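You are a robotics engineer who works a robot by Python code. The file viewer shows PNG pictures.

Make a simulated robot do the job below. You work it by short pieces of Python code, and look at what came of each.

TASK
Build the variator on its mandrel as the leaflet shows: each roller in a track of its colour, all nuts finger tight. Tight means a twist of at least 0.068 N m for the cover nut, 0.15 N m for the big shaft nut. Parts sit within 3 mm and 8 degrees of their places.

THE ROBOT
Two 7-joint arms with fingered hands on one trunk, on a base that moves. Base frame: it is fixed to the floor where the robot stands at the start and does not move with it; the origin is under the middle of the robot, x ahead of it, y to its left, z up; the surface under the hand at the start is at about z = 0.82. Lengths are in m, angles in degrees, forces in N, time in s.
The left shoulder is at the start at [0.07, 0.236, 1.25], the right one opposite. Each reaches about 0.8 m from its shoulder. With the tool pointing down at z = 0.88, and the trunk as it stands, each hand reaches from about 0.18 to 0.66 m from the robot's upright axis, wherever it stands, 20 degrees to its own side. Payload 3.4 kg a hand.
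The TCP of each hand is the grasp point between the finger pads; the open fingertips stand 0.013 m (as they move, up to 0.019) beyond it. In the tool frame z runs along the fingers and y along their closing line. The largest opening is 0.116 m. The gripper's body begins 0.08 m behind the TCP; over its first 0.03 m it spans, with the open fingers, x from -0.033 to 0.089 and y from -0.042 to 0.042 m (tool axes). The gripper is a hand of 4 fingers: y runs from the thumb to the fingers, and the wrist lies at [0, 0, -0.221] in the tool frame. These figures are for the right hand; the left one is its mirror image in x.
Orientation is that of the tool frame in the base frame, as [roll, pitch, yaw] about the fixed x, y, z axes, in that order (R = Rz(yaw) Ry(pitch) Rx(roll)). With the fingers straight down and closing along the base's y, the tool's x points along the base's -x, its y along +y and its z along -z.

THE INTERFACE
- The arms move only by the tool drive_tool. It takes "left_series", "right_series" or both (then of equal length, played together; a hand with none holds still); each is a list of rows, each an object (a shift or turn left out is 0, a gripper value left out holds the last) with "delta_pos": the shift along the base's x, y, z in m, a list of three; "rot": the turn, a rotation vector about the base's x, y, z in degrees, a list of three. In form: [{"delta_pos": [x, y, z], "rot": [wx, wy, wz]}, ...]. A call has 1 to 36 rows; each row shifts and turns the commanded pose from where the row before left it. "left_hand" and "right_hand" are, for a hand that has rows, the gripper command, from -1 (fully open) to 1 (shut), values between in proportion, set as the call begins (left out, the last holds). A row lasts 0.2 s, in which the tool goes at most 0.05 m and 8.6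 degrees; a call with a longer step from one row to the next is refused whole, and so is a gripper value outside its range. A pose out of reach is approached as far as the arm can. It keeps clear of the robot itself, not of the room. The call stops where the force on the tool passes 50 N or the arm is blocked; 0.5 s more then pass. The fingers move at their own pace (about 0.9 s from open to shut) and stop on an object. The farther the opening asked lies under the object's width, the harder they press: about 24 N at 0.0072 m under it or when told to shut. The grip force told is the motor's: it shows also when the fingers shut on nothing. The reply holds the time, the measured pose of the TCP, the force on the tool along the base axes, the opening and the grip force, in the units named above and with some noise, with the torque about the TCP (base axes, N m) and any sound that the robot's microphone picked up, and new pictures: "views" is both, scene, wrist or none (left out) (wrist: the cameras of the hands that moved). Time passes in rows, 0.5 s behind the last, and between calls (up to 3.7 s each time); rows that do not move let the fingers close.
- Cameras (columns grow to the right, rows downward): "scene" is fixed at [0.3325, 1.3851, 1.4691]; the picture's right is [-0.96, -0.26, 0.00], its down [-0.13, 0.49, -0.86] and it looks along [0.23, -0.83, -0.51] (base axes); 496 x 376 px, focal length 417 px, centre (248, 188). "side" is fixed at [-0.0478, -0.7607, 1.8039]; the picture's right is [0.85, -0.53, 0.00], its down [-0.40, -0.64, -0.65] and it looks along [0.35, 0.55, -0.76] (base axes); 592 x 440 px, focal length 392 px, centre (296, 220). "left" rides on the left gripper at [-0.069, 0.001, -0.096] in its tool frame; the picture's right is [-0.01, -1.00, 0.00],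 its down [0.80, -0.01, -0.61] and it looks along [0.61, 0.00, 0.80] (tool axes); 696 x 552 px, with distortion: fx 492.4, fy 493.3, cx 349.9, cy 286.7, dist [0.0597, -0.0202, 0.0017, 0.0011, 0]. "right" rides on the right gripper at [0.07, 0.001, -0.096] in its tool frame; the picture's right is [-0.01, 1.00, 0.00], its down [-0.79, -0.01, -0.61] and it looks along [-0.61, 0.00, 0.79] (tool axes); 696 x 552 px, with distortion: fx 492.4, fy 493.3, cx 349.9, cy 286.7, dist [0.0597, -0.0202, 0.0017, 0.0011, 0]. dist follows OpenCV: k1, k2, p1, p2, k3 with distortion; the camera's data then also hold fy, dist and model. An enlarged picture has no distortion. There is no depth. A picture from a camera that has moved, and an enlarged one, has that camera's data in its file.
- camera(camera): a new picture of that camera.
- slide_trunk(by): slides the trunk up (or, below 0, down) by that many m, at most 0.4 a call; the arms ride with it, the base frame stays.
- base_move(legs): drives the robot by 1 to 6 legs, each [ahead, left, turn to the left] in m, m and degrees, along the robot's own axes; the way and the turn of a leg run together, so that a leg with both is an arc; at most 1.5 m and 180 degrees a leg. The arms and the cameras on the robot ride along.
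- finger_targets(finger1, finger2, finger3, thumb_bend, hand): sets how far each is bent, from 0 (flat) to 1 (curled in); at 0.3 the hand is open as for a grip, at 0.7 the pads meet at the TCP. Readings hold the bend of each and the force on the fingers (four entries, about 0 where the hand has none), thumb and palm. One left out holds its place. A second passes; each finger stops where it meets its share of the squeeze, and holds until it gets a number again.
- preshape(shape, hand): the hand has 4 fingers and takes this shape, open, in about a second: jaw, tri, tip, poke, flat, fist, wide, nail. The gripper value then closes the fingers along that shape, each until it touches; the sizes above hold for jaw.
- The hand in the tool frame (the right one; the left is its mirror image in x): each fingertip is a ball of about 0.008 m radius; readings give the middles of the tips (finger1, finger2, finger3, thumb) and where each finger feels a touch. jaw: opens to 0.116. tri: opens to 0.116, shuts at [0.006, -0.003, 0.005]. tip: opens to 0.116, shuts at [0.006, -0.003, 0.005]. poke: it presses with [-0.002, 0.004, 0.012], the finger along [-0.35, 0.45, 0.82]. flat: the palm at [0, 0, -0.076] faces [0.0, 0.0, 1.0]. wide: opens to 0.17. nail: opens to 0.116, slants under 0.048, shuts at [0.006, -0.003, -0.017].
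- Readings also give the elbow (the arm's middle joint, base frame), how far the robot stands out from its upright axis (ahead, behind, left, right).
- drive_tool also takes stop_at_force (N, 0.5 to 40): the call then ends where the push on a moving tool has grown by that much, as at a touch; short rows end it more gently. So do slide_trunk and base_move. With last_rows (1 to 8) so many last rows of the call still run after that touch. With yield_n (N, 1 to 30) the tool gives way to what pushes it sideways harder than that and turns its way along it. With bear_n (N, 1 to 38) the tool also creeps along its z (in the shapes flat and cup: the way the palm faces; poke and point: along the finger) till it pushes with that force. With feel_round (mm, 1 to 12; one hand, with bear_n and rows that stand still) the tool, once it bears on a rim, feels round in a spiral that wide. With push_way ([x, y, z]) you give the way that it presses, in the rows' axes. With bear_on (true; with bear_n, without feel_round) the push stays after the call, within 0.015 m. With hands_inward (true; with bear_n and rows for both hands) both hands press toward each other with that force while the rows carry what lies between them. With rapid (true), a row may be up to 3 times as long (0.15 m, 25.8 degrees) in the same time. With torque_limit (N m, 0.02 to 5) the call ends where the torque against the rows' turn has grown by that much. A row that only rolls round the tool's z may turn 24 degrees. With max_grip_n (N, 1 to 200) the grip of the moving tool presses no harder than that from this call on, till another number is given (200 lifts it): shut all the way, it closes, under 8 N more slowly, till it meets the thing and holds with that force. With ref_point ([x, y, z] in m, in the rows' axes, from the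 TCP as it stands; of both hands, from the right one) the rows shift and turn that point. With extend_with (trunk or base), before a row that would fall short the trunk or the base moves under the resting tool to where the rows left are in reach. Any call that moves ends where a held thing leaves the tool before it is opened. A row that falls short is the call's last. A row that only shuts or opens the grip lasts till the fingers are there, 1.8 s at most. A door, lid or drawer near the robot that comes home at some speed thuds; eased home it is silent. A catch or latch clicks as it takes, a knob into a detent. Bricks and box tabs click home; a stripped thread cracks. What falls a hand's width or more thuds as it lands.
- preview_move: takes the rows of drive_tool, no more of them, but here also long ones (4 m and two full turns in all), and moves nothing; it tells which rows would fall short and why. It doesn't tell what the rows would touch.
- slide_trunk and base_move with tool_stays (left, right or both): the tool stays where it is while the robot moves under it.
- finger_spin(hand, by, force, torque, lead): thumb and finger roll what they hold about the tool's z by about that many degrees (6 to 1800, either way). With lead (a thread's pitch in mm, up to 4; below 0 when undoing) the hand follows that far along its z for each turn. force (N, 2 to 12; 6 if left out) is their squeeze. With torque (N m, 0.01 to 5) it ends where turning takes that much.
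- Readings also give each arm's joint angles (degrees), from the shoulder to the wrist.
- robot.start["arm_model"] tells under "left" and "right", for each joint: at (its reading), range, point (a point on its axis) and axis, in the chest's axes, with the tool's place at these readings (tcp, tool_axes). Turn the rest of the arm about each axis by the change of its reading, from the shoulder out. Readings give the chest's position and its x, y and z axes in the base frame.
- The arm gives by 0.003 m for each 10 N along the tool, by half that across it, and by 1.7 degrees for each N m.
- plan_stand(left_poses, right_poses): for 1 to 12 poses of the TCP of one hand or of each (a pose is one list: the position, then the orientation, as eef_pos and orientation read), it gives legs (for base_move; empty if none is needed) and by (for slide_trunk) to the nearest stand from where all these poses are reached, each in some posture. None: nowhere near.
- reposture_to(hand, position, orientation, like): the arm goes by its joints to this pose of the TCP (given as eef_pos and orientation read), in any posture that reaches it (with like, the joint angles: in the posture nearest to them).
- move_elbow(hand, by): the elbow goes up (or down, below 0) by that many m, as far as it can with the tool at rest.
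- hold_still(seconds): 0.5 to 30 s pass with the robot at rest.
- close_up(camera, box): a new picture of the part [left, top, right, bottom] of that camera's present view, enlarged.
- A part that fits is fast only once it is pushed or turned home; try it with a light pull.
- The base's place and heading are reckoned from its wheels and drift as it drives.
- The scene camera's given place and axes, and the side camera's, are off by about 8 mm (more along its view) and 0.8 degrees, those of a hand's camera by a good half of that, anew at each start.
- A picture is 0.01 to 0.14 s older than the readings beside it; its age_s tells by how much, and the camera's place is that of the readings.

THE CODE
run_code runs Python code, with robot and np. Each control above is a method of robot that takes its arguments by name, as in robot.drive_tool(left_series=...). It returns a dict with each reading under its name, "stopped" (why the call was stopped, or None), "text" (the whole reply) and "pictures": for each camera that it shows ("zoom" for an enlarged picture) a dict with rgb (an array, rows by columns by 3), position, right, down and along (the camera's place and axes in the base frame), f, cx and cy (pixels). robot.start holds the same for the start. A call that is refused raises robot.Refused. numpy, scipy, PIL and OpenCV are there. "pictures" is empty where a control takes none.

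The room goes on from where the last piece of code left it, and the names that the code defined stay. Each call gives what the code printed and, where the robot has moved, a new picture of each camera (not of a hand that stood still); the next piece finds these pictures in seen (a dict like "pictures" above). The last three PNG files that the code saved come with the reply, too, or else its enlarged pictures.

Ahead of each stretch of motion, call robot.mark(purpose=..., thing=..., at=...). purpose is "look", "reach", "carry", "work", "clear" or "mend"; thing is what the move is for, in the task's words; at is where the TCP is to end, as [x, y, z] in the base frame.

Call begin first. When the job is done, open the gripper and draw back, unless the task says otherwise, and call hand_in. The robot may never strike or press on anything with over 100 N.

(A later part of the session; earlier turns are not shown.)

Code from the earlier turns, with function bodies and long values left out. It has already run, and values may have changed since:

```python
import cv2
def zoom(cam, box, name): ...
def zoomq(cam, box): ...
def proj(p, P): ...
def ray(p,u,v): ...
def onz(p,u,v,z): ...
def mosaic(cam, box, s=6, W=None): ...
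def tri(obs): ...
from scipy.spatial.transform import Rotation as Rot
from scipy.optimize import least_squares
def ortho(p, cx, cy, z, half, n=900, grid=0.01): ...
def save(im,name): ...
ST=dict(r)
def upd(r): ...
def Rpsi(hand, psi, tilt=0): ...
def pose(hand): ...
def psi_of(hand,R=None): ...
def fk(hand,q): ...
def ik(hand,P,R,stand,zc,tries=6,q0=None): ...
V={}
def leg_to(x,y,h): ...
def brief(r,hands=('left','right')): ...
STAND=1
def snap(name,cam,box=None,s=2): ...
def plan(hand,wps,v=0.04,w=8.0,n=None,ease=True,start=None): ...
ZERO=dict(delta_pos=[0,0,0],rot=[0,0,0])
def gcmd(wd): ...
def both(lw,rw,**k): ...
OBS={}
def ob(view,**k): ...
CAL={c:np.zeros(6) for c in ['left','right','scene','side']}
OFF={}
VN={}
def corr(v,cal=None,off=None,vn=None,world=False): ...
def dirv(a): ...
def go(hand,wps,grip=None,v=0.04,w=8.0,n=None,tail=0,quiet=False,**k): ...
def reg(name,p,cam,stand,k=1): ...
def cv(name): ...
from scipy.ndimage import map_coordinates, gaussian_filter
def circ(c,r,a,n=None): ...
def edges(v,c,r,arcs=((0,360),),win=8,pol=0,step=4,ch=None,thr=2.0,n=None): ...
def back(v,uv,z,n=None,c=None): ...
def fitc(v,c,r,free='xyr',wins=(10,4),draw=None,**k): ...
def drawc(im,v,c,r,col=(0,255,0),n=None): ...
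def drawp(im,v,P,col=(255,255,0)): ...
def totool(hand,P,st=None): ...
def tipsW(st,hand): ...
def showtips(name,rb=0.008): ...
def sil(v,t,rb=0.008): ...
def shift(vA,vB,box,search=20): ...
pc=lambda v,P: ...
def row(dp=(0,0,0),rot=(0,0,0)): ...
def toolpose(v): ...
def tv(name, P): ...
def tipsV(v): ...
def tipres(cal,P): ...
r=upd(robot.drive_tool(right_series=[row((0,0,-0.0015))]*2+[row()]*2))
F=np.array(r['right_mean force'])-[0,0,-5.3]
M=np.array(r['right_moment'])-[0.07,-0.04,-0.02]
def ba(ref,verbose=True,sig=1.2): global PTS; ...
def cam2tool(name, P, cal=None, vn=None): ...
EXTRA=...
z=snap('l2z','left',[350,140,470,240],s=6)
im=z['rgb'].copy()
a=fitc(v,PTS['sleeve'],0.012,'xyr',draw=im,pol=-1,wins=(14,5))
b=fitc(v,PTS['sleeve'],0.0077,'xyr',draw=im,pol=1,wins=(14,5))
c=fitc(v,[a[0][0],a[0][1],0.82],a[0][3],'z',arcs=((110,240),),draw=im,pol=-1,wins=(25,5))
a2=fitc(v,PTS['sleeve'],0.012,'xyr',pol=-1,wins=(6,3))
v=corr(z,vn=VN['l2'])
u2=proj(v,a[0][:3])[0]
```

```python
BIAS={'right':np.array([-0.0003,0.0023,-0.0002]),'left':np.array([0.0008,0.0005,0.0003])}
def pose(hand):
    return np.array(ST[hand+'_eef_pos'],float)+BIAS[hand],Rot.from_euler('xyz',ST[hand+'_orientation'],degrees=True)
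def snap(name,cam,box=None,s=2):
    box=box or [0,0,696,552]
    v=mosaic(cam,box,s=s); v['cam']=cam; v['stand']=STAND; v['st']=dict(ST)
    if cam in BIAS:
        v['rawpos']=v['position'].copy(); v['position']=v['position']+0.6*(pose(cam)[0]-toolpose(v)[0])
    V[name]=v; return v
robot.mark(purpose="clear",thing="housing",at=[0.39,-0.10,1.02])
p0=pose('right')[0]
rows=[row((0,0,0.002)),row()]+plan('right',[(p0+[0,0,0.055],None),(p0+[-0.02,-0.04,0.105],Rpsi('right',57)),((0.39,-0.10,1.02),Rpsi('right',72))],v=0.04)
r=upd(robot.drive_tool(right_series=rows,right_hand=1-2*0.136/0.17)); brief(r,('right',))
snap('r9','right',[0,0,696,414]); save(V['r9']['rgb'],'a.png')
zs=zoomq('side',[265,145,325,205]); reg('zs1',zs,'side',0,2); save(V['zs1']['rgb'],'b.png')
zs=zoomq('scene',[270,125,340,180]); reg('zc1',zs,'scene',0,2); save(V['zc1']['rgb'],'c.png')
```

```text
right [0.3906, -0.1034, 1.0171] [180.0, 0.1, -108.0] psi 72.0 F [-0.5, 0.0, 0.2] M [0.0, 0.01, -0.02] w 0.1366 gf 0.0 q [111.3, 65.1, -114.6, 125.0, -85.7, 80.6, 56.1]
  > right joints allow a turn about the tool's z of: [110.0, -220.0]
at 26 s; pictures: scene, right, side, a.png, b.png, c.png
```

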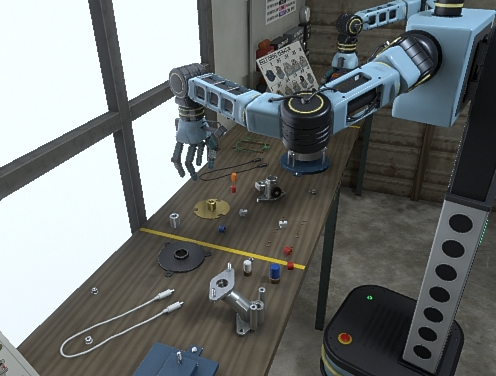

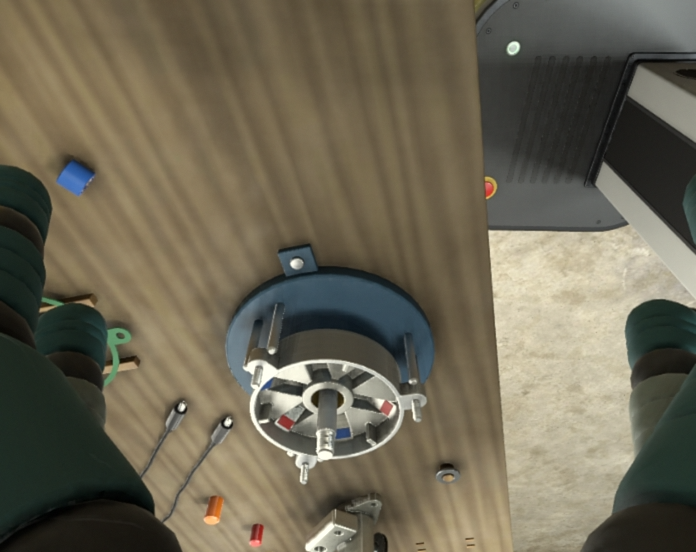

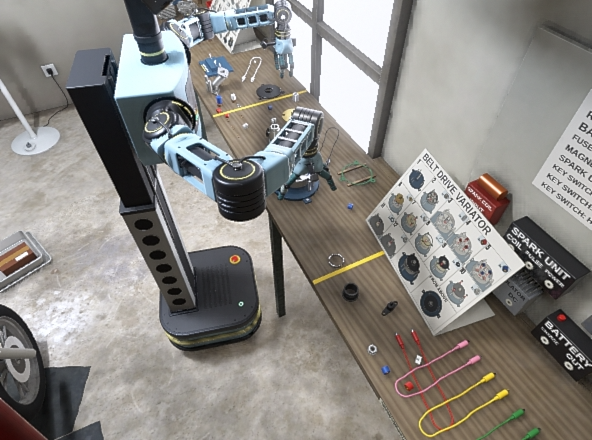

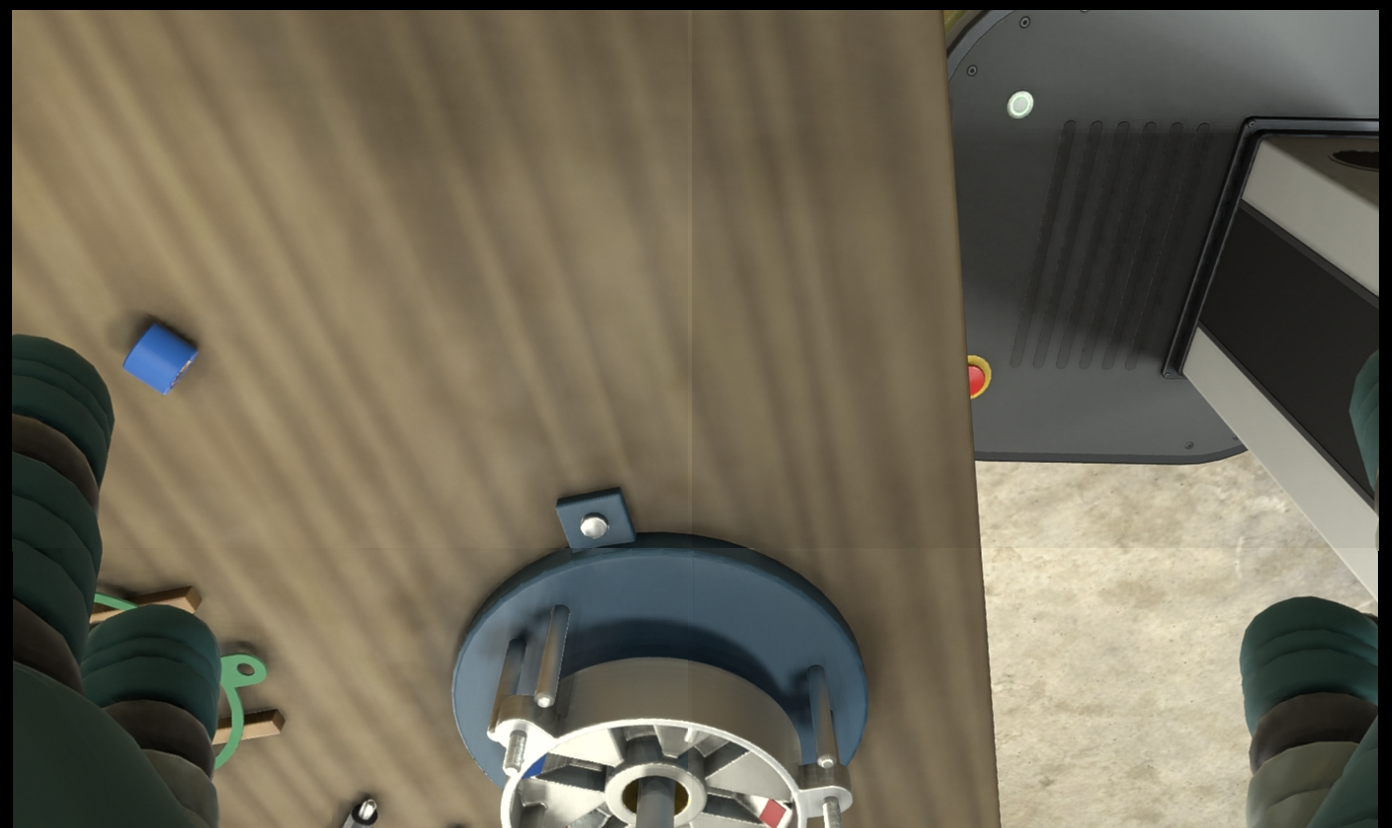

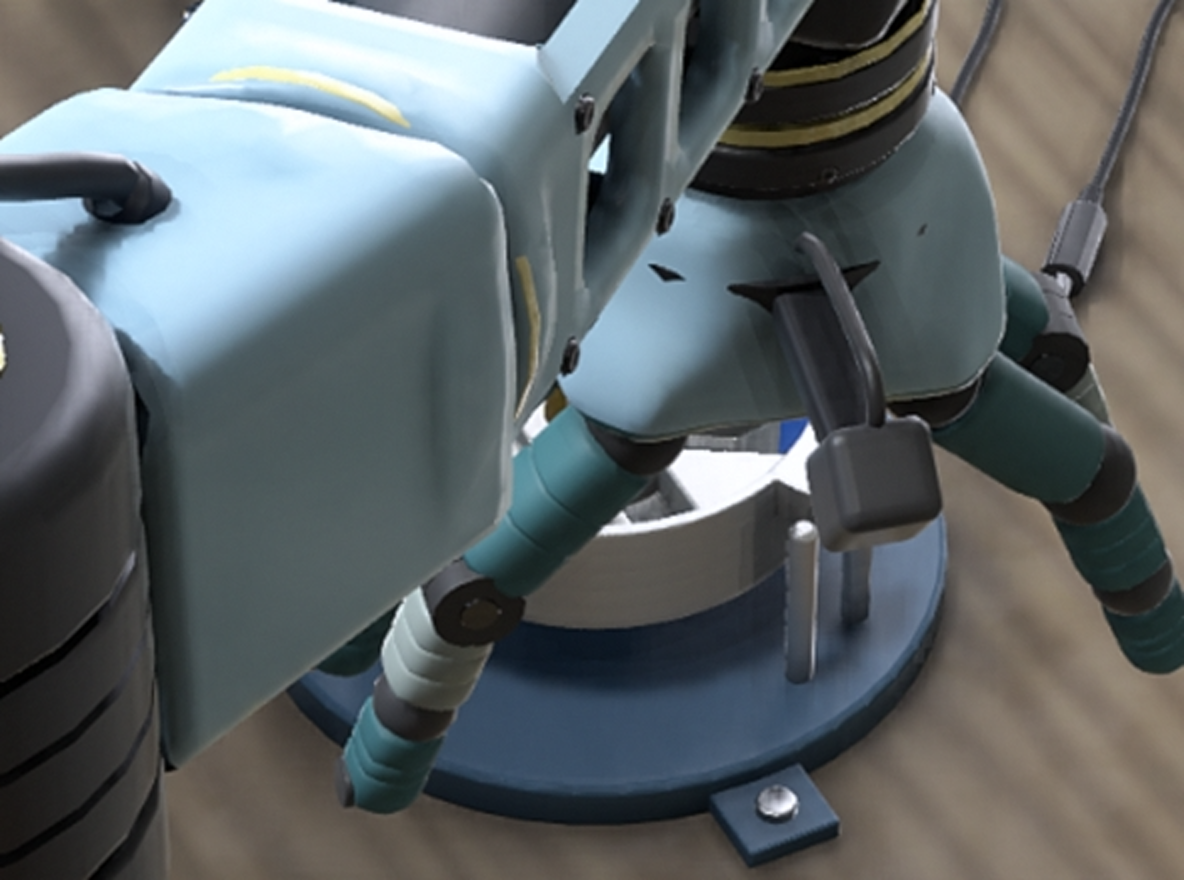

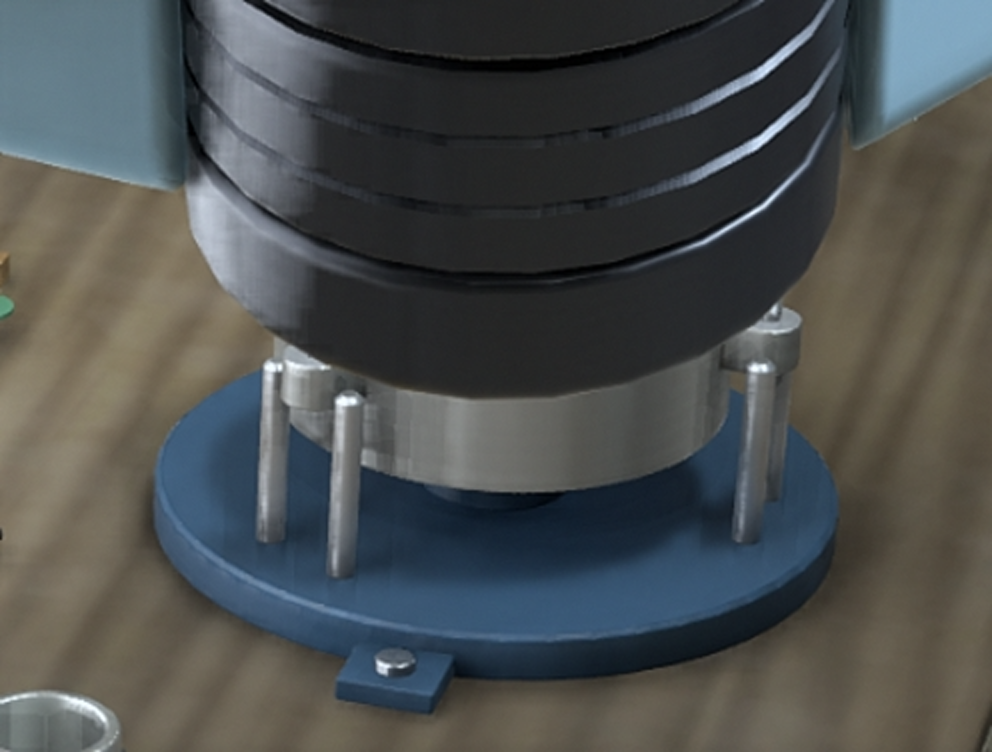

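```python
snap('r9z','right',[130,220,480,500],s=4)
def pinch_tcp(hand,P,R,pair):
    # TCP so that the middle between that pair's tips is at P ; pair 'near' (camera side) or 'far'
    sx=(1 if hand=='right' else -1)*(1 if pair=='near' else -1)
    return np.array(P)-R.apply([0.019*sx,0,0.005])
Rl=Rpsi('left',-10); T=pinch_tcp('left',[0.765,0.5545,0.845],Rl,'far'); print(T)
robot.mark(purpose="reach",thing="sleeve",at=[float(x) for x in T])
r=go('left',[(T+[-0.004,-0.002,0.04],Rl),(T,Rl)],grip=gcmd(0.044),v=0.03,tail=1)
print(r['left_fingertips'])
snap('l3','left',[116,92,580,460],s=3); save(V['l3']['rgb'],'a.png'); save(V['r9z']['rgb'],'b.png')
```

```text
[0.7463 0.5578 0.85  ]
left [0.7458, 0.5596, 0.849] [179.9, 0.1, -10.1] psi -10.1 F [0.6, -0.3, -0.5] M [0.0, -0.04, -0.03] w 0.0445 gf 0.1 q [43.8, 53.5, -43.2, 54.7, -114.6, 80.8, 91.8]
  > left joints allow a turn about the tool's z of: [260.0, -80.0]
[[-0.0189, 0.03, 0.0052], [0.0194, 0.0294, 0.005], [0.0191, -0.0296, 0.0047], [-0.0183, -0.0293, 0.0039]]
at 29 s; pictures: scene, left, side, a.png, b.png
```

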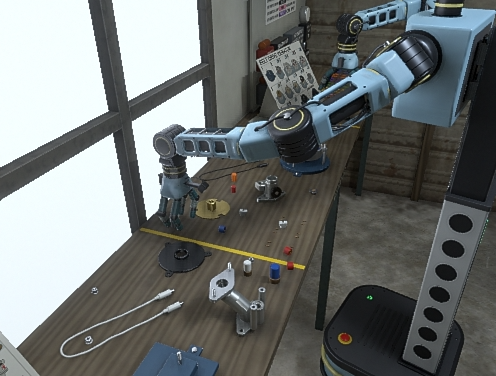

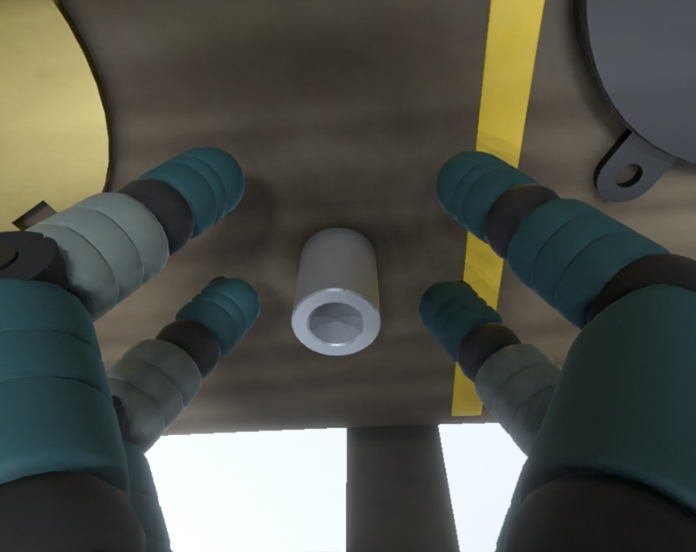

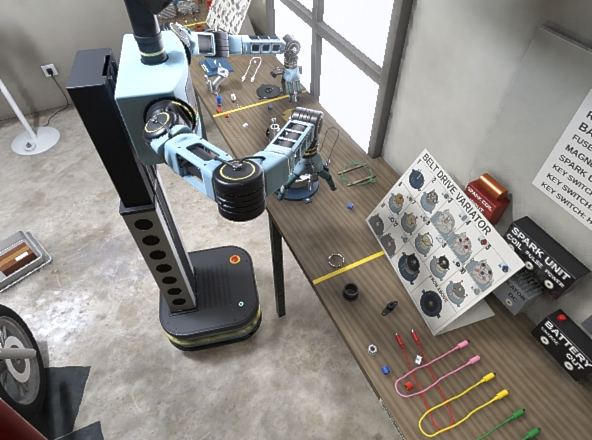

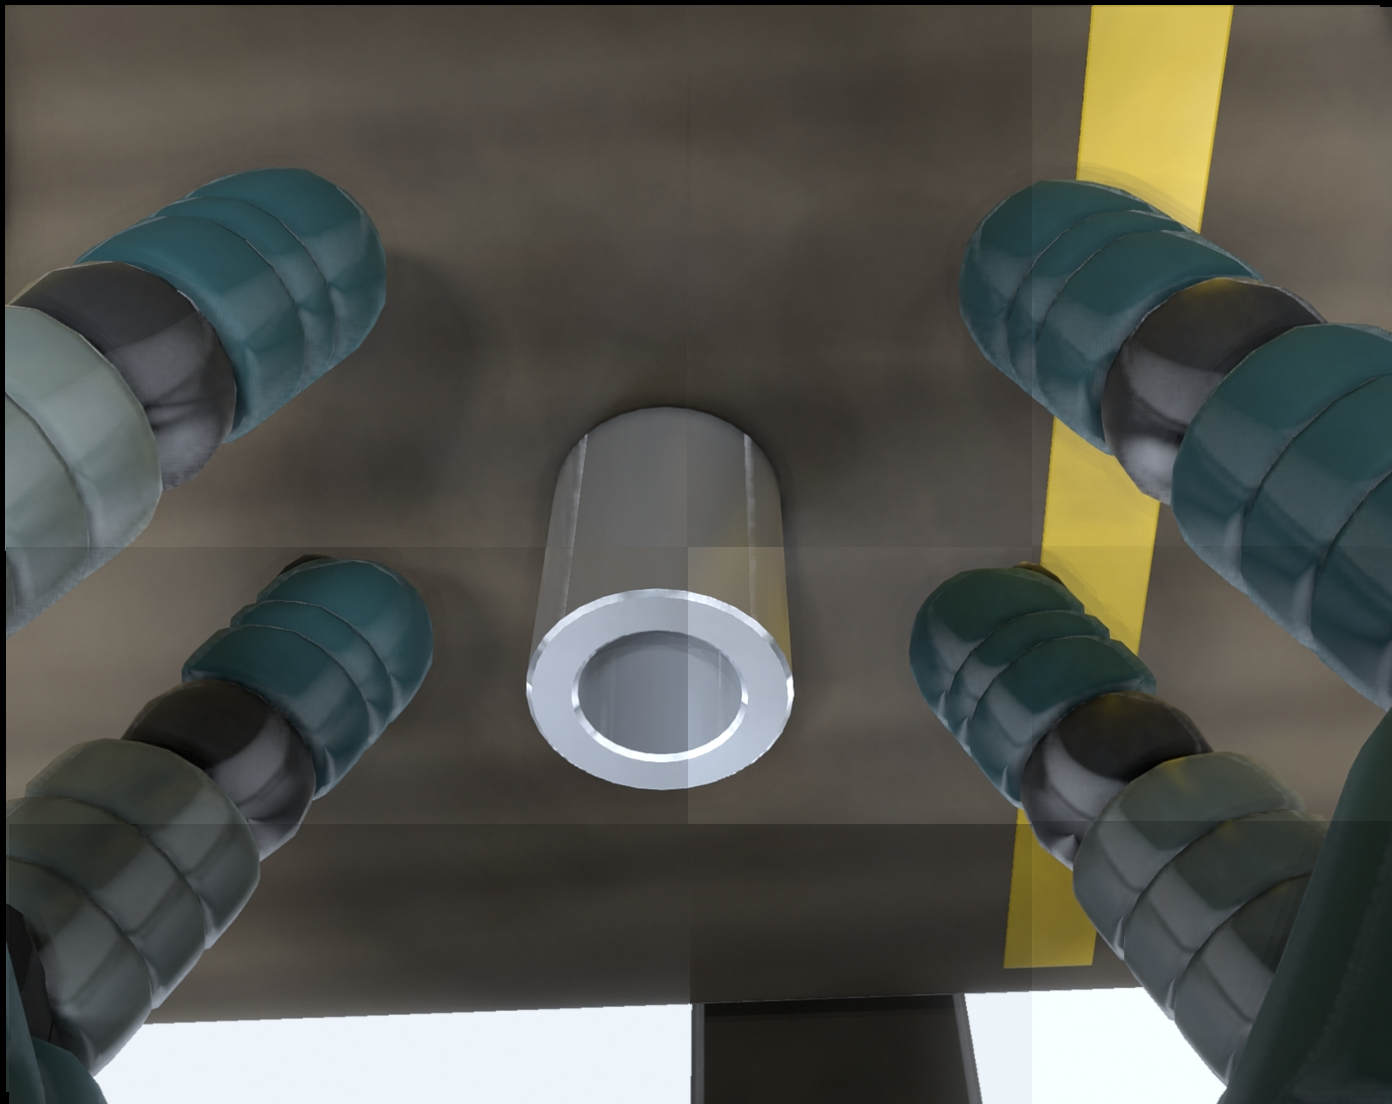

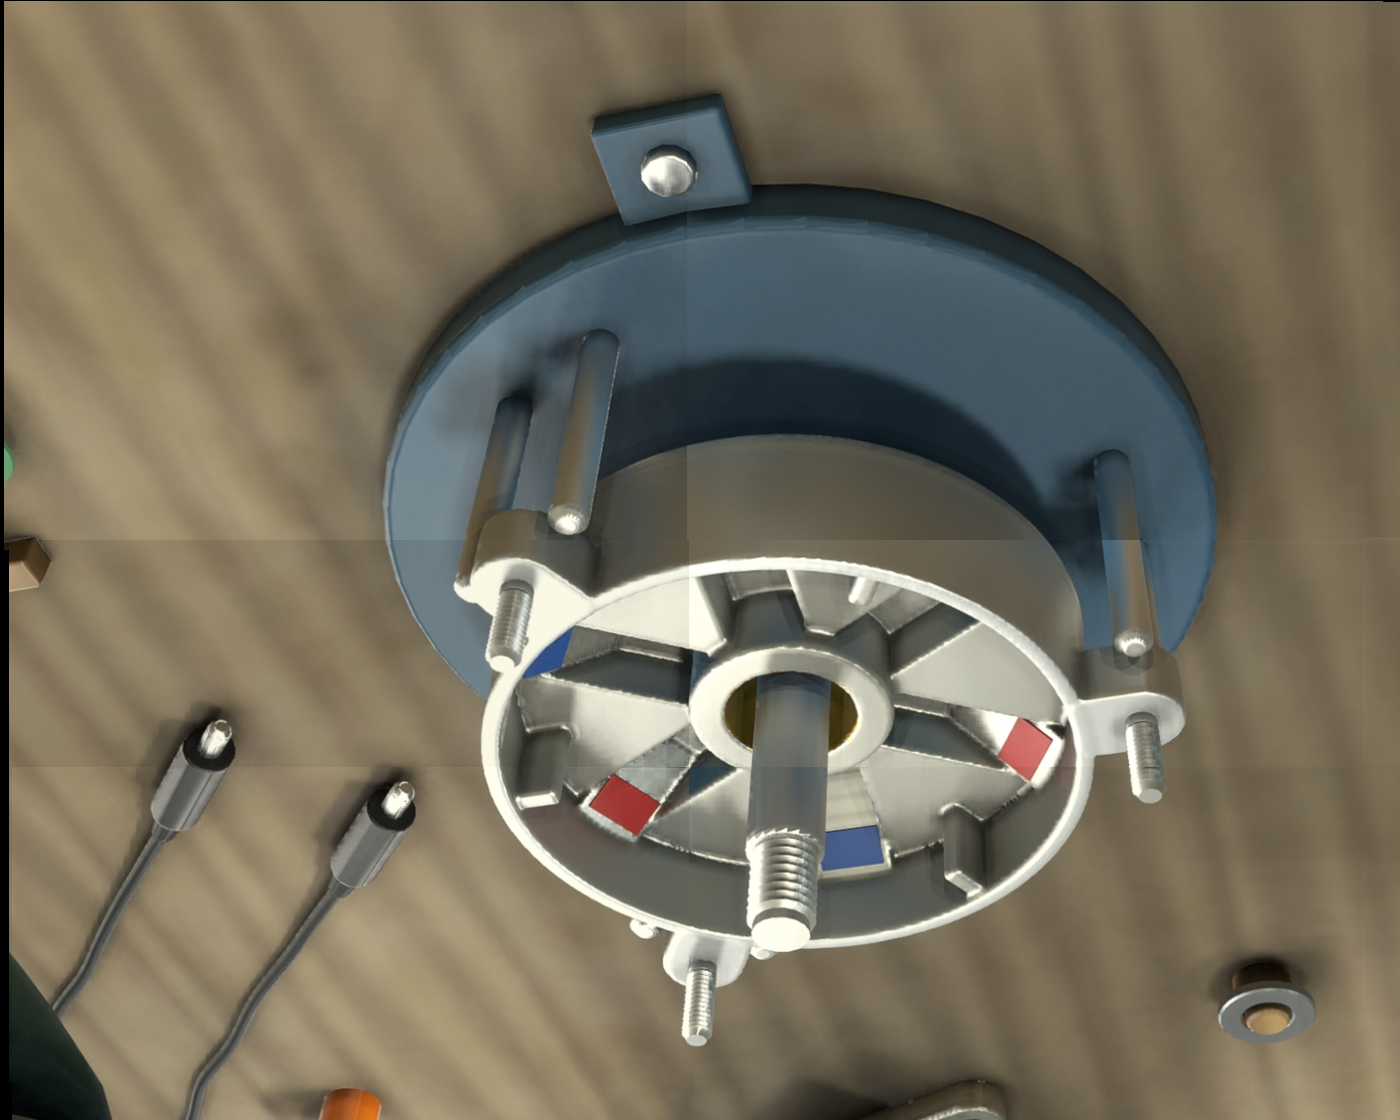

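```python
v=cv('l3'); im=v['rgb'].copy()
a=fitc(v,[0.765,0.5545,0.851],0.012,'xy',draw=im,pol=-1,wins=(40,10,4),arcs=((-80,80),(110,250))); print(a,tv('l3',a[0][:3]))
a2=fitc(v,a[0][:3],0.012,'xyz',pol=-1,wins=(4,4)); print(a2,tv('l3',a2[0][:3]))
c=fitc(v,[a[0][0],a[0][1],0.821],0.012,'xy',arcs=((100,240),),draw=im,pol=-1,wins=(15,5)); print(c,tv('l3',c[0][:3]))
for t in tipsV(V['l3']): cv2.polylines(im,[np.round(sil(v,t)*16).astype(np.int32)],True,(255,0,0),1,cv2.LINE_AA,4)
save(im[100:900,150:1200],'a.png')
```

```text
(array([0.7636, 0.5563, 0.851 , 0.012 ]), 0.0712902360816628, 51) [ 0.0176  0.0008 -0.0019]
(array([0.7657, 0.5559, 0.8489, 0.012 ]), 0.018513436511440225, 88) [0.0198 0.0008 0.0002]
(array([0.7644, 0.5561, 0.821 , 0.012 ]), 0.04426757847212498, 35) [0.0185 0.0007 0.0281]
at 29 s; pictures: a.png
```

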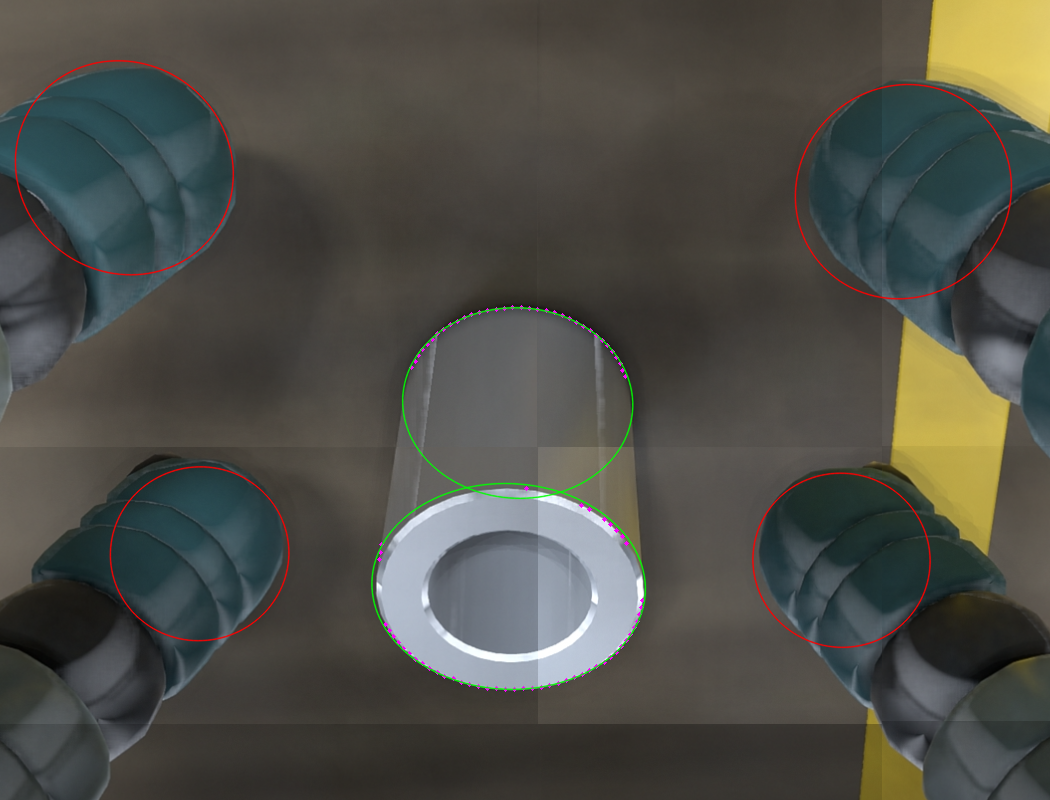

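```python
def grip(hand,wd=None,n=2,val=None,**k):
    r=upd(robot.drive_tool(**{hand+'_series':[ZERO]*n,hand+'_hand':gcmd(wd) if val is None else val},**k))
    brief(r,(hand,)); print(r[hand+'_fingertips'],r[hand+'_finger forces'],r[hand+'_bend']); return r
r=grip('left',0.015)
snap('l4','left',[232,184,464,368],s=3); save(V['l4']['rgb'],'a.png')
```

```text
left [0.7458, 0.5597, 0.8488] [179.9, 0.2, -10.1] psi -10.1 F [-0.6, -0.2, -0.3] M [0.02, -0.01, 0.02] w 0.0169 gf 0.1 q [43.8, 53.4, -43.2, 54.7, -114.6, 80.8, 91.8]
  > left_touch: [-, [0.0191, 0.0114, 0.0047], [0.0185, -0.0118, 0.0044], -]
  > left joints allow a turn about the tool's z of: [260.0, -80.0]
[[-0.0191, 0.0043, -0.0001], [0.0195, 0.0157, 0.0031], [0.0194, -0.0171, 0.0045], [-0.0186, -0.0097, 0.0022]] [0.0, 7.0, 6.9, 0.0, 0.0, 0.1] [0.73, 0.65, 0.64, 0.66]
at 31 s; pictures: scene, left, side, a.png
```

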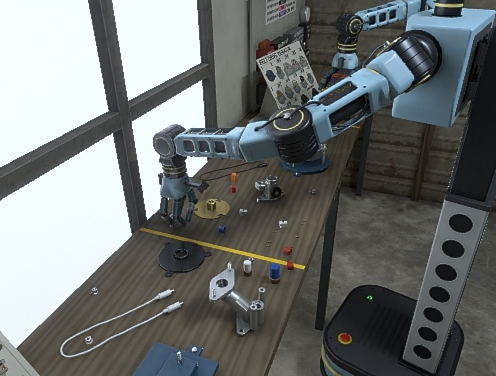

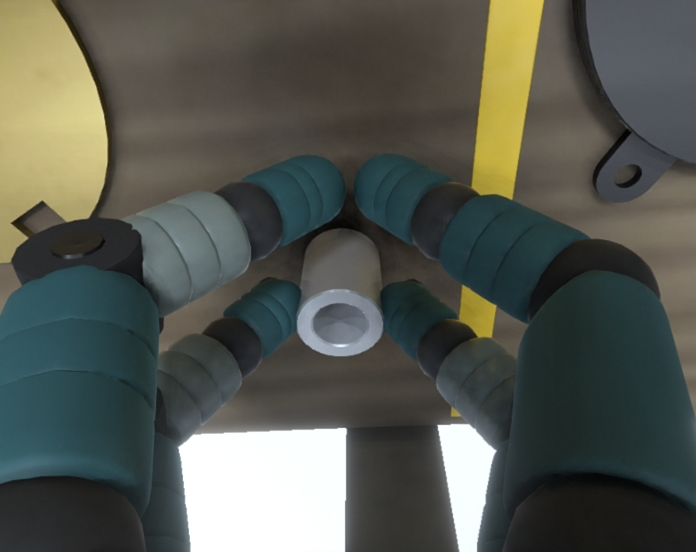

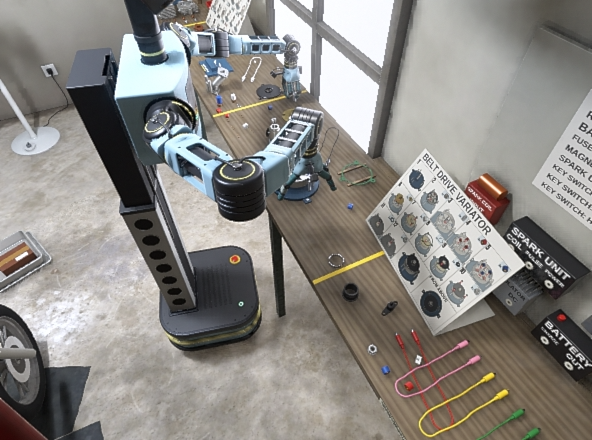

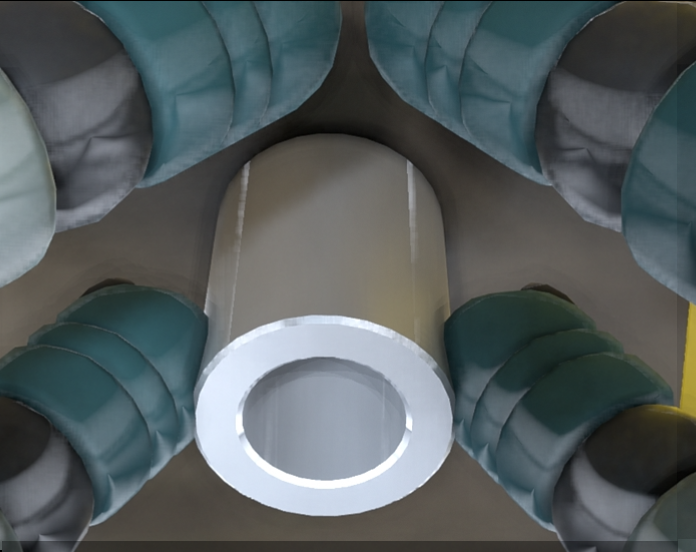

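```python
r=upd(robot.hold_still(seconds=0.5)); brief(r,('left',)); print(r['left_fingertips'],r['left_finger forces'],r['left_bend'])
snap('l4','left',[232,138,464,368],s=3); save(V['l4']['rgb'],'a.png')
```

```text
left [0.7458, 0.5598, 0.8495] [179.9, 0.1, -10.1] psi -10.1 F [-0.2, 1.1, 2.0] M [-0.05, -0.02, 0.0] w 0.015 gf 0.0 q [43.8, 53.5, -43.1, 54.8, -114.6, 80.8, 91.9]
  > left_touch: [-, [0.019, 0.0109, 0.0055], [0.018, -0.0109, 0.0061], -]
[[-0.0202, 0.0151, 0.005], [0.0187, 0.0175, 0.0059], [0.0194, -0.0181, 0.006], [-0.0192, -0.0165, 0.0044]] [0.0, 1.9, 2.5, 0.1, 0.0, 0.1] [0.65, 0.63, 0.63, 0.65]
at 31 s; pictures: scene, side, a.png
```

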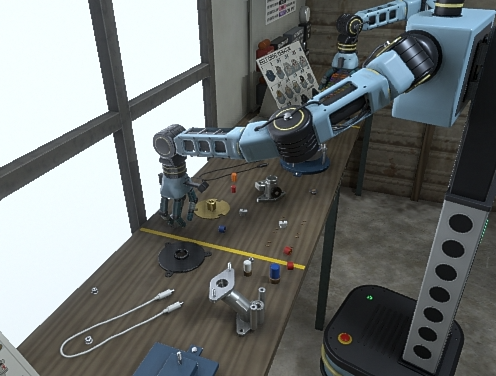

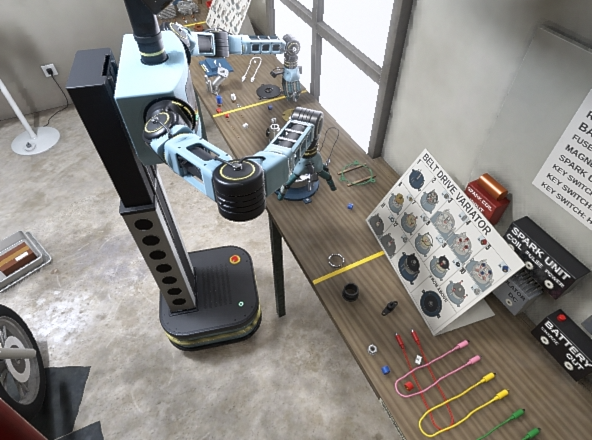

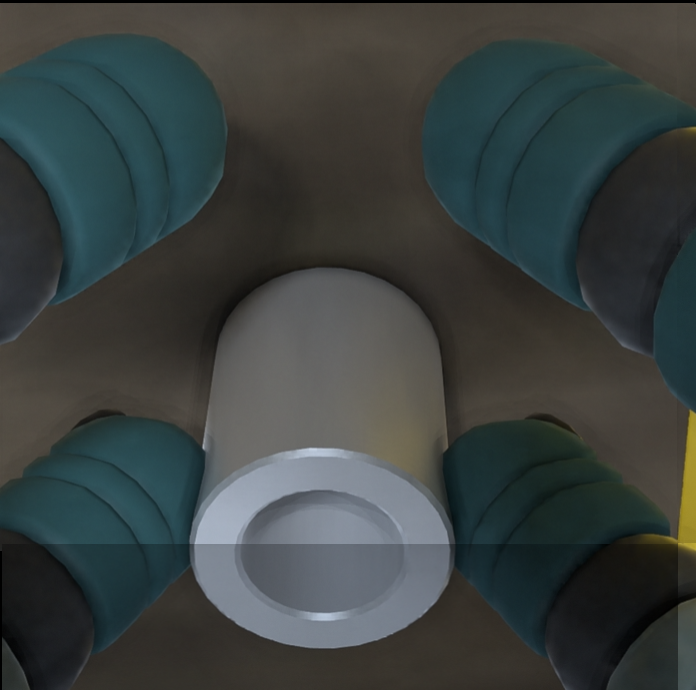

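```python
def ft(hand,**k):
    r=upd(robot.finger_targets(hand=hand,**k)); brief(r,(hand,)); print(r[hand+'_fingertips'],r[hand+'_finger forces'],r[hand+'_bend']); return r
r=ft('left',finger2=0.78,finger3=0.78)
snap('l4','left',[232,138,464,368],s=3); save(V['l4']['rgb'],'a.png')
```

```text
left [0.7458, 0.5596, 0.8492] [179.9, 0.1, -10.1] psi -10.1 F [-0.1, 0.1, 1.3] M [0.02, 0.01, -0.01] w 0.0159 gf 6.8 q [43.8, 53.5, -43.2, 54.8, -114.6, 80.8, 91.9]
  > left_touch: [-, [0.0183, 0.0112, 0.0042], [0.0176, -0.0115, 0.0044], -]
[[-0.0202, 0.0151, 0.005], [0.019, 0.0169, 0.0054], [0.0188, -0.0171, 0.0055], [-0.0192, -0.0165, 0.0044]] [0.0, 6.7, 6.8, 0.0, 0.0, 0.0] [0.65, 0.64, 0.64, 0.65]
at 32 s; pictures: scene, side, a.png
```

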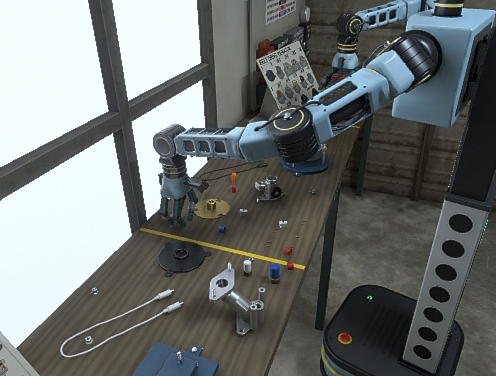

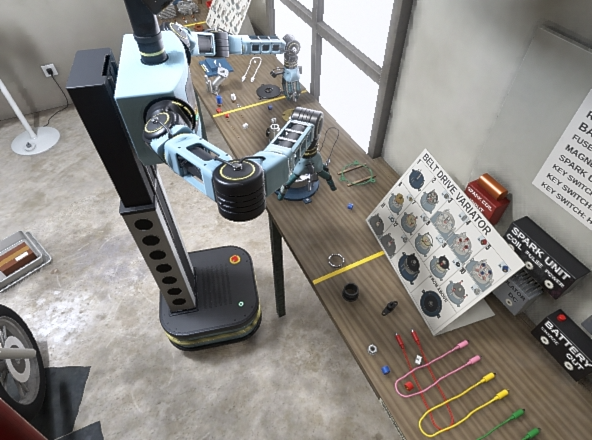

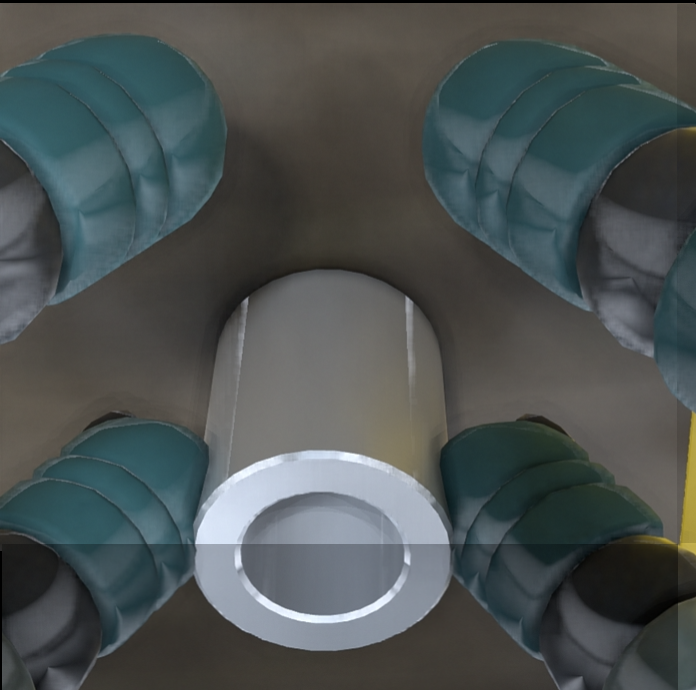

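```python
ob('r9z',hB=(502,662),hA=(696,1039),hC=(1150,795),shaft=(781,933),scrB=(668,174),p1=(569,521),p6=(1134,643),p3=(644,929),plug1=(219,728),plug2=(401,790),peg=(1268,1018))
ob('r8',hA=(710,948))
ob('r4',bo1=(929,650),bo2=(845,682),bi1=(904,597),bi2=(821,629),ro1=(574,684),ro2=(489,652),ri1=(594,633),ri2=(511,601))
ba(1)
HC0=np.mean([PTS[k] for k in('studA','studB','studC')],0); print(HC0,PTS['bush'])
for n in ['bo1','bo2','bi1','bi2','ro1','ro2','ri1','ri2']:
    d=Rot.from_euler('z',-(81.2 if n[0]=='b' else 21.2),degrees=True).apply(PTS[n]-PTS['bush']); print(n,d*1000)
MC=np.mean([PTS['p%d'%i] for i in range(1,7)],0); print(MC,PTS['shaft'],PTS['hA'])
v=cv('r9z'); im=v['rgb'].copy()
a=fitc(v,[MC[0],MC[1],0.8735],0.0125,'xyz',arcs=((-20,30),(120,235),(285,340)),pol=1,draw=im,ch=(0,0,1)); print('bore',a)
a=fitc(v,[MC[0],MC[1],0.8735],0.0125,'xy',arcs=((-20,30),(120,235),(285,340)),pol=1,ch=(0,0,1)); print('bore',a)
b=fitc(v,[MC[0],MC[1],0.885],0.056,'xyz',arcs=((-50,42),(85,160),(190,280)),pol=-1,draw=im); print('rim',b)
c=fitc(v,b[0][:3],0.053,'r',arcs=((-50,42),(85,160)),pol=1,draw=im); print('rim in',c)
for n,uv in dict(A=(696,1039),B=(502,662),C=(1150,795)).items():
    d=onz(v,*uv,0.902)-[MC[0],MC[1],0]; print(n,d,np.hypot(*d[:2]),np.degrees(np.arctan2(d[1],d[0])))
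save(im[500:1000,450:1200],'a.png')
```

```text
left rot [-0.21 -0.02 -0.23] +- [0.24 0.23 0.18] t [ 3.4  2.1 -2.2] +- [0.7 0.7 1.1]
right rot [-0.24 -0.31 -0.13] +- [0.1  0.12 0.11] t [-3.7  0.7 -0.7] +- [0.4 0.4 0.6]
{0: array([ 1.  ,  3.69, -0.  ])}
[ 0.4215 -0.0957  0.8761] [ 0.4213 -0.0959  0.8478]
bo1 [48.7607  6.8255 -0.179 ]
bo2 [49.2456 -5.9948 -0.9038]
bi1 [42.3751  6.6705 -4.5855]
bi2 [43.6552 -6.366  -6.7942]
ro1 [49.6737  6.733  -1.7974]
ro2 [49.7491 -6.1274 -1.5127]
ri1 [43.235   6.4699 -6.0326]
ri2 [43.757  -6.174  -6.3976]
[0.482  0.1029 0.8794] [0.4818 0.1025 0.9201] [0.5209 0.157  0.9016]
bore (array([0.4822, 0.1027, 0.8736, 0.0125]), 0.03942027175535788, 56)
bore (array([0.4822, 0.1028, 0.8735, 0.0125]), 0.04776972670527627, 56)
rim (array([0.4829, 0.1047, 0.8849, 0.056 ]), 0.04625784608683001, 64)
rim in (array([0.4829, 0.1047, 0.8849, 0.0529]), 0.09086450173688768, 42)
A [0.0384 0.0532 0.902 ] 0.06554904916028848 54.19106818837608
B [ 0.0267 -0.0591  0.902 ] 0.06488742547309925 -65.70955827183033
C [-0.0643  0.007   0.902 ] 0.06465111955006758 173.7648232786028
at 32 s; pictures: a.png
```

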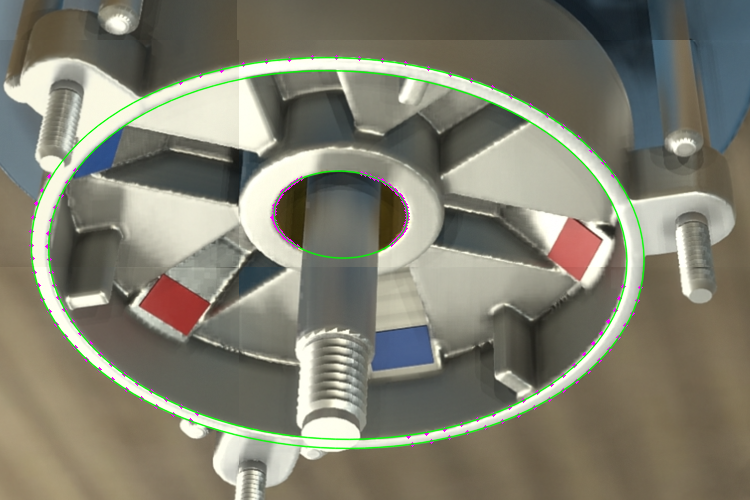

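```python
ASM=np.array([0.4821,0.1029,0.0]); EA=54.1; ZH=0.8735
GR=(1/3,1/3,1/3)
def fcirc(r,z,arcs=((0,360),),pol=0,ch=GR,step=4,c=(0,0),thr=2.0):
    a=np.concatenate([np.arange(x,y,step) for x,y in arcs]).astype(float); ar=np.radians(a)
    P=circ([c[0],c[1],z],r,a); T=np.stack([-np.sin(ar),np.cos(ar),0*ar],1); N=np.stack([np.cos(ar),np.sin(ar),0*ar],1)
    return dict(P=P,T=T,N=N,pol=pol,ch=ch,thr=thr)
def fpoly(pts,pol=0,ch=GR,n=5,thr=2.0,closed=True):
    pts=np.array(pts,float); c=pts.mean(0); P=[];T=[];N=[]
    for i in range(len(pts)-(0 if closed else 1)):
        a,b=pts[i],pts[(i+1)%len(pts)]; t=(b-a)/np.linalg.norm(b-a)
        for s in (np.arange(n)+1)/(n+1):
            p=a+s*(b-a); d=p-c; d=d-t*(d@t); P.append(p);T.append(t);N.append(d/np.linalg.norm(d))
    return dict(P=np.array(P),T=np.array(T),N=np.array(N),pol=pol,ch=ch,thr=thr)
def rotz(a,P): return Rot.from_euler('z',a,degrees=True).apply(P)
def m_housing(hub=True,shaft=True):
    F=[]
    for k in range(6):
        a=-30+60*k; red=(k%2==0)
        F.append(fpoly(rotz(a,[[.0433,.0064,ZH-.0061],[.0495,.0064,ZH-.0015],[.0495,-.0064,ZH-.0015],[.0433,-.0064,ZH-.0061]]),pol=-1,ch=(1,-1,0) if red else (-1,0,1),thr=6))
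    if hub: F.append(fcirc(0.0125,ZH,pol=1,ch=(0,0,1),step=6,thr=8))
    if shaft: F.append(fcirc(0.0052,0.9201,step=15))
    return F
def track(v,F,c0,a0,free='xyz',wins=(16,8,4,3),draw=None,zs=0.001,mask=None,verbose=True):
    """F in model axes; pose = c (3), angle a (deg). returns c,a"""
    x=np.r_[c0,a0].astype(float); idx=['xyza'.index(f) for f in free]; im=v['rgb'].astype(np.float32); G={}
    H,W=im.shape[:2]; valid=cv2.erode((im.sum(2)>0).astype(np.uint8),np.ones((7,7),np.uint8))
    if mask is not None: valid=valid*(~mask)
    for win in wins:
        Ps=[];Q=[];Ns=[]
        for f in F:
            if f['ch'] not in G: G[f['ch']]=gaussian_filter(im@np.array(f['ch'],np.float32),0.8)
            g=G[f['ch']]; P=rotz(x[3],f['P'])+x[:3]; uv=proj(v,P); t=proj(v,P+1e-4*rotz(x[3],f['T']))-uv
            nn=np.stack([t[:,1],-t[:,0]],1); nn/=np.linalg.norm(nn,axis=1)[:,None]; nn*=np.sign(((proj(v,P+1e-4*rotz(x[3],f['N']))-uv)*nn).sum(1))[:,None]
            s=np.arange(-win,win+.01,0.25)
            for Pm,p,d in zip(f['P'],uv,nn):
                if not(win+2<p[0]<W-win-2 and win+2<p[1]<H-win-2): continue
                q=p+np.outer(s,d); gr=np.gradient(map_coordinates(g,[q[:,1],q[:,0]],order=1))*4
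                sc=np.abs(gr) if f['pol']==0 else gr*f['pol']; i=sc.argmax()
                if 0<i<len(s)-1 and sc[i]>f['thr'] and valid[int(q[i,1]),int(q[i,0])]: Ps.append(Pm);Q.append(q[i]);Ns.append(d)
        Ps=np.array(Ps);Q=np.array(Q);Ns=np.array(Ns)
        def res(p):
            y=x.copy(); y[idx]=p
            e=((proj(v,rotz(y[3],Ps)+y[:3])-Q)*Ns).sum(1); sc=max(0.7,win/6)
            return np.r_[np.sign(e)*np.sqrt(np.log1p((e/sc)**2))/2,(y[2]-c0[2])/zs,(y[3]-a0)/5]
        sol=least_squares(res,x[idx],x_scale=np.array([1e-3,1e-3,1e-3,1])[idx]); x[idx]=sol.x
    e=((proj(v,rotz(x[3],Ps)+x[:3])-Q)*Ns).sum(1)
    if verbose: print('track',x.round(4),'inl %d/%d'%((np.abs(e)<1.5).sum(),len(e)),'med %.2f'%np.median(np.abs(e)))
    if draw is not None:
        for f in F:
            for p in proj(v,rotz(x[3],f['P'])+x[:3]): cv2.circle(draw,(int(round(p[0])),int(round(p[1]))),1,(255,255,0),-1)
        for q,ee in zip(Q,e):
            if abs(ee)<1.5: cv2.circle(draw,(int(round(q[0])),int(round(q[1]))),2,(0,255,0),-1)
    return x[:3],x[3]
for nm in ['r8','r9z']: track(cv(nm),m_housing(),ASM,EA,free='xyza')
Rl=Rpsi('left',-6); T=pinch_tcp('left',[ASM[0],ASM[1],0.9201+0.014+0.023],Rl,'far'); print(T)
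robot.mark(purpose="carry",thing="sleeve",at=[float(T[0]),float(T[1]),0.895])
p0=pose('left')[0]
wps=[(p0+[-0.003,-0.003,0.04],None),((0.68,0.45,0.965),Rl),((0.51,0.17,0.98),Rl),(T,Rl)]
print(robot.preview_move(left_series=plan('left',wps))['text'])
```

```text
track [ 0.4828  0.1035  0.0001 54.414 ] inl 126/134 med 0.30
track [ 0.4819  0.1021  0.0008 54.2096] inl 128/140 med 0.54
[0.4632 0.1049 0.9621]
every row is in reach
left fingertips at the last pose, as now bent (base frame): [[0.442, 0.091, 0.957], [0.479, 0.085, 0.957], [0.483, 0.119, 0.957], [0.445, 0.121, 0.957]]
at 32 s; pictures: scene, side
```

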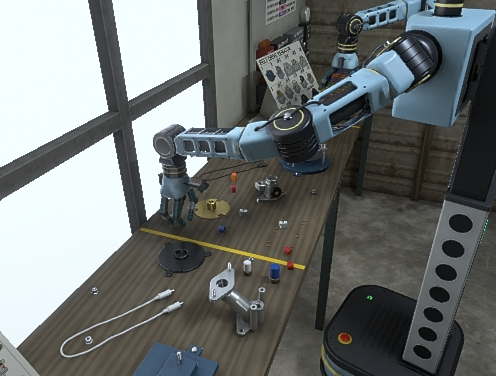

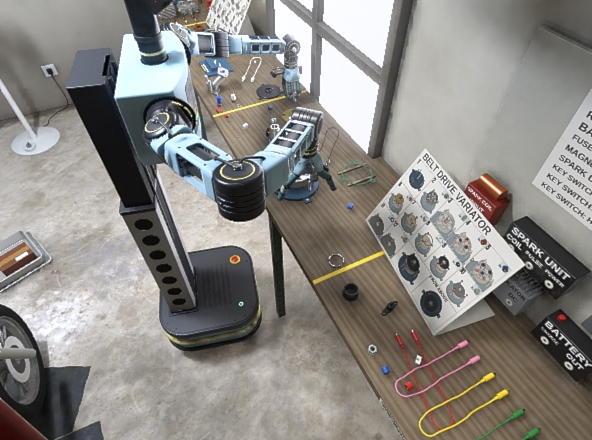

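```python
r=go('left',wps,tail=1); print(r['left_finger forces'])
snap('l5','left',[0,0,696,368],s=2); v=cv('l5'); im=v['rgb'].copy()
c,a=track(v,m_housing(),ASM,EA,free='xyz',draw=im,wins=(20,10,5,3))
z=snap('l5z','left',[232,138,464,368],s=3); vz=cv('l5z'); iz=z['rgb'].copy()
p,R=toolpose(z); top=p+R.apply([0.0185,0,-0.001])
a1=fitc(vz,top,0.0119,'xyz',draw=iz,pol=-1,wins=(16,6,4),arcs=((-70,60),(110,240))); print(a1,tv('l5z',a1[0][:3]))
a2=fitc(vz,a1[0][:3]-[0,0,0.0295],0.0119,'xy',arcs=((100,250),),draw=iz,pol=0,wins=(12,5)); print(a2,tv('l5z',a2[0][:3]))
save(im,'a.png'); save(iz,'b.png')
```

```text
left [0.4623, 0.1035, 0.962] [-179.8, 0.1, -5.8] psi -5.8 F [-0.3, 0.3, -1.3] M [-0.05, 0.02, 0.0] w 0.016 gf 6.3 q [128.9, -8.6, -139.2, 101.6, -42.5, 40.4, 172.5]
  > left_touch: [-, [0.0189, 0.0113, 0.0049], [0.0178, -0.0103, 0.0052], -]
  > left joints allow a turn about the tool's z of: [360.0, -10.0]
[0.0, 6.5, 6.5, 0.1, 0.0, 0.0]
track [ 0.4831  0.1033  0.0013 54.1   ] inl 116/124 med 0.28
(array([0.484 , 0.102 , 0.9614, 0.0119]), 0.03492987113750366, 59) [0.0206 0.0001 0.001 ]
(array([0.4828, 0.1021, 0.9319, 0.0119]), 0.049721061462020336, 35) [0.0194 0.0002 0.0305]
at 38 s; pictures: scene, left, side, a.png, b.png
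```

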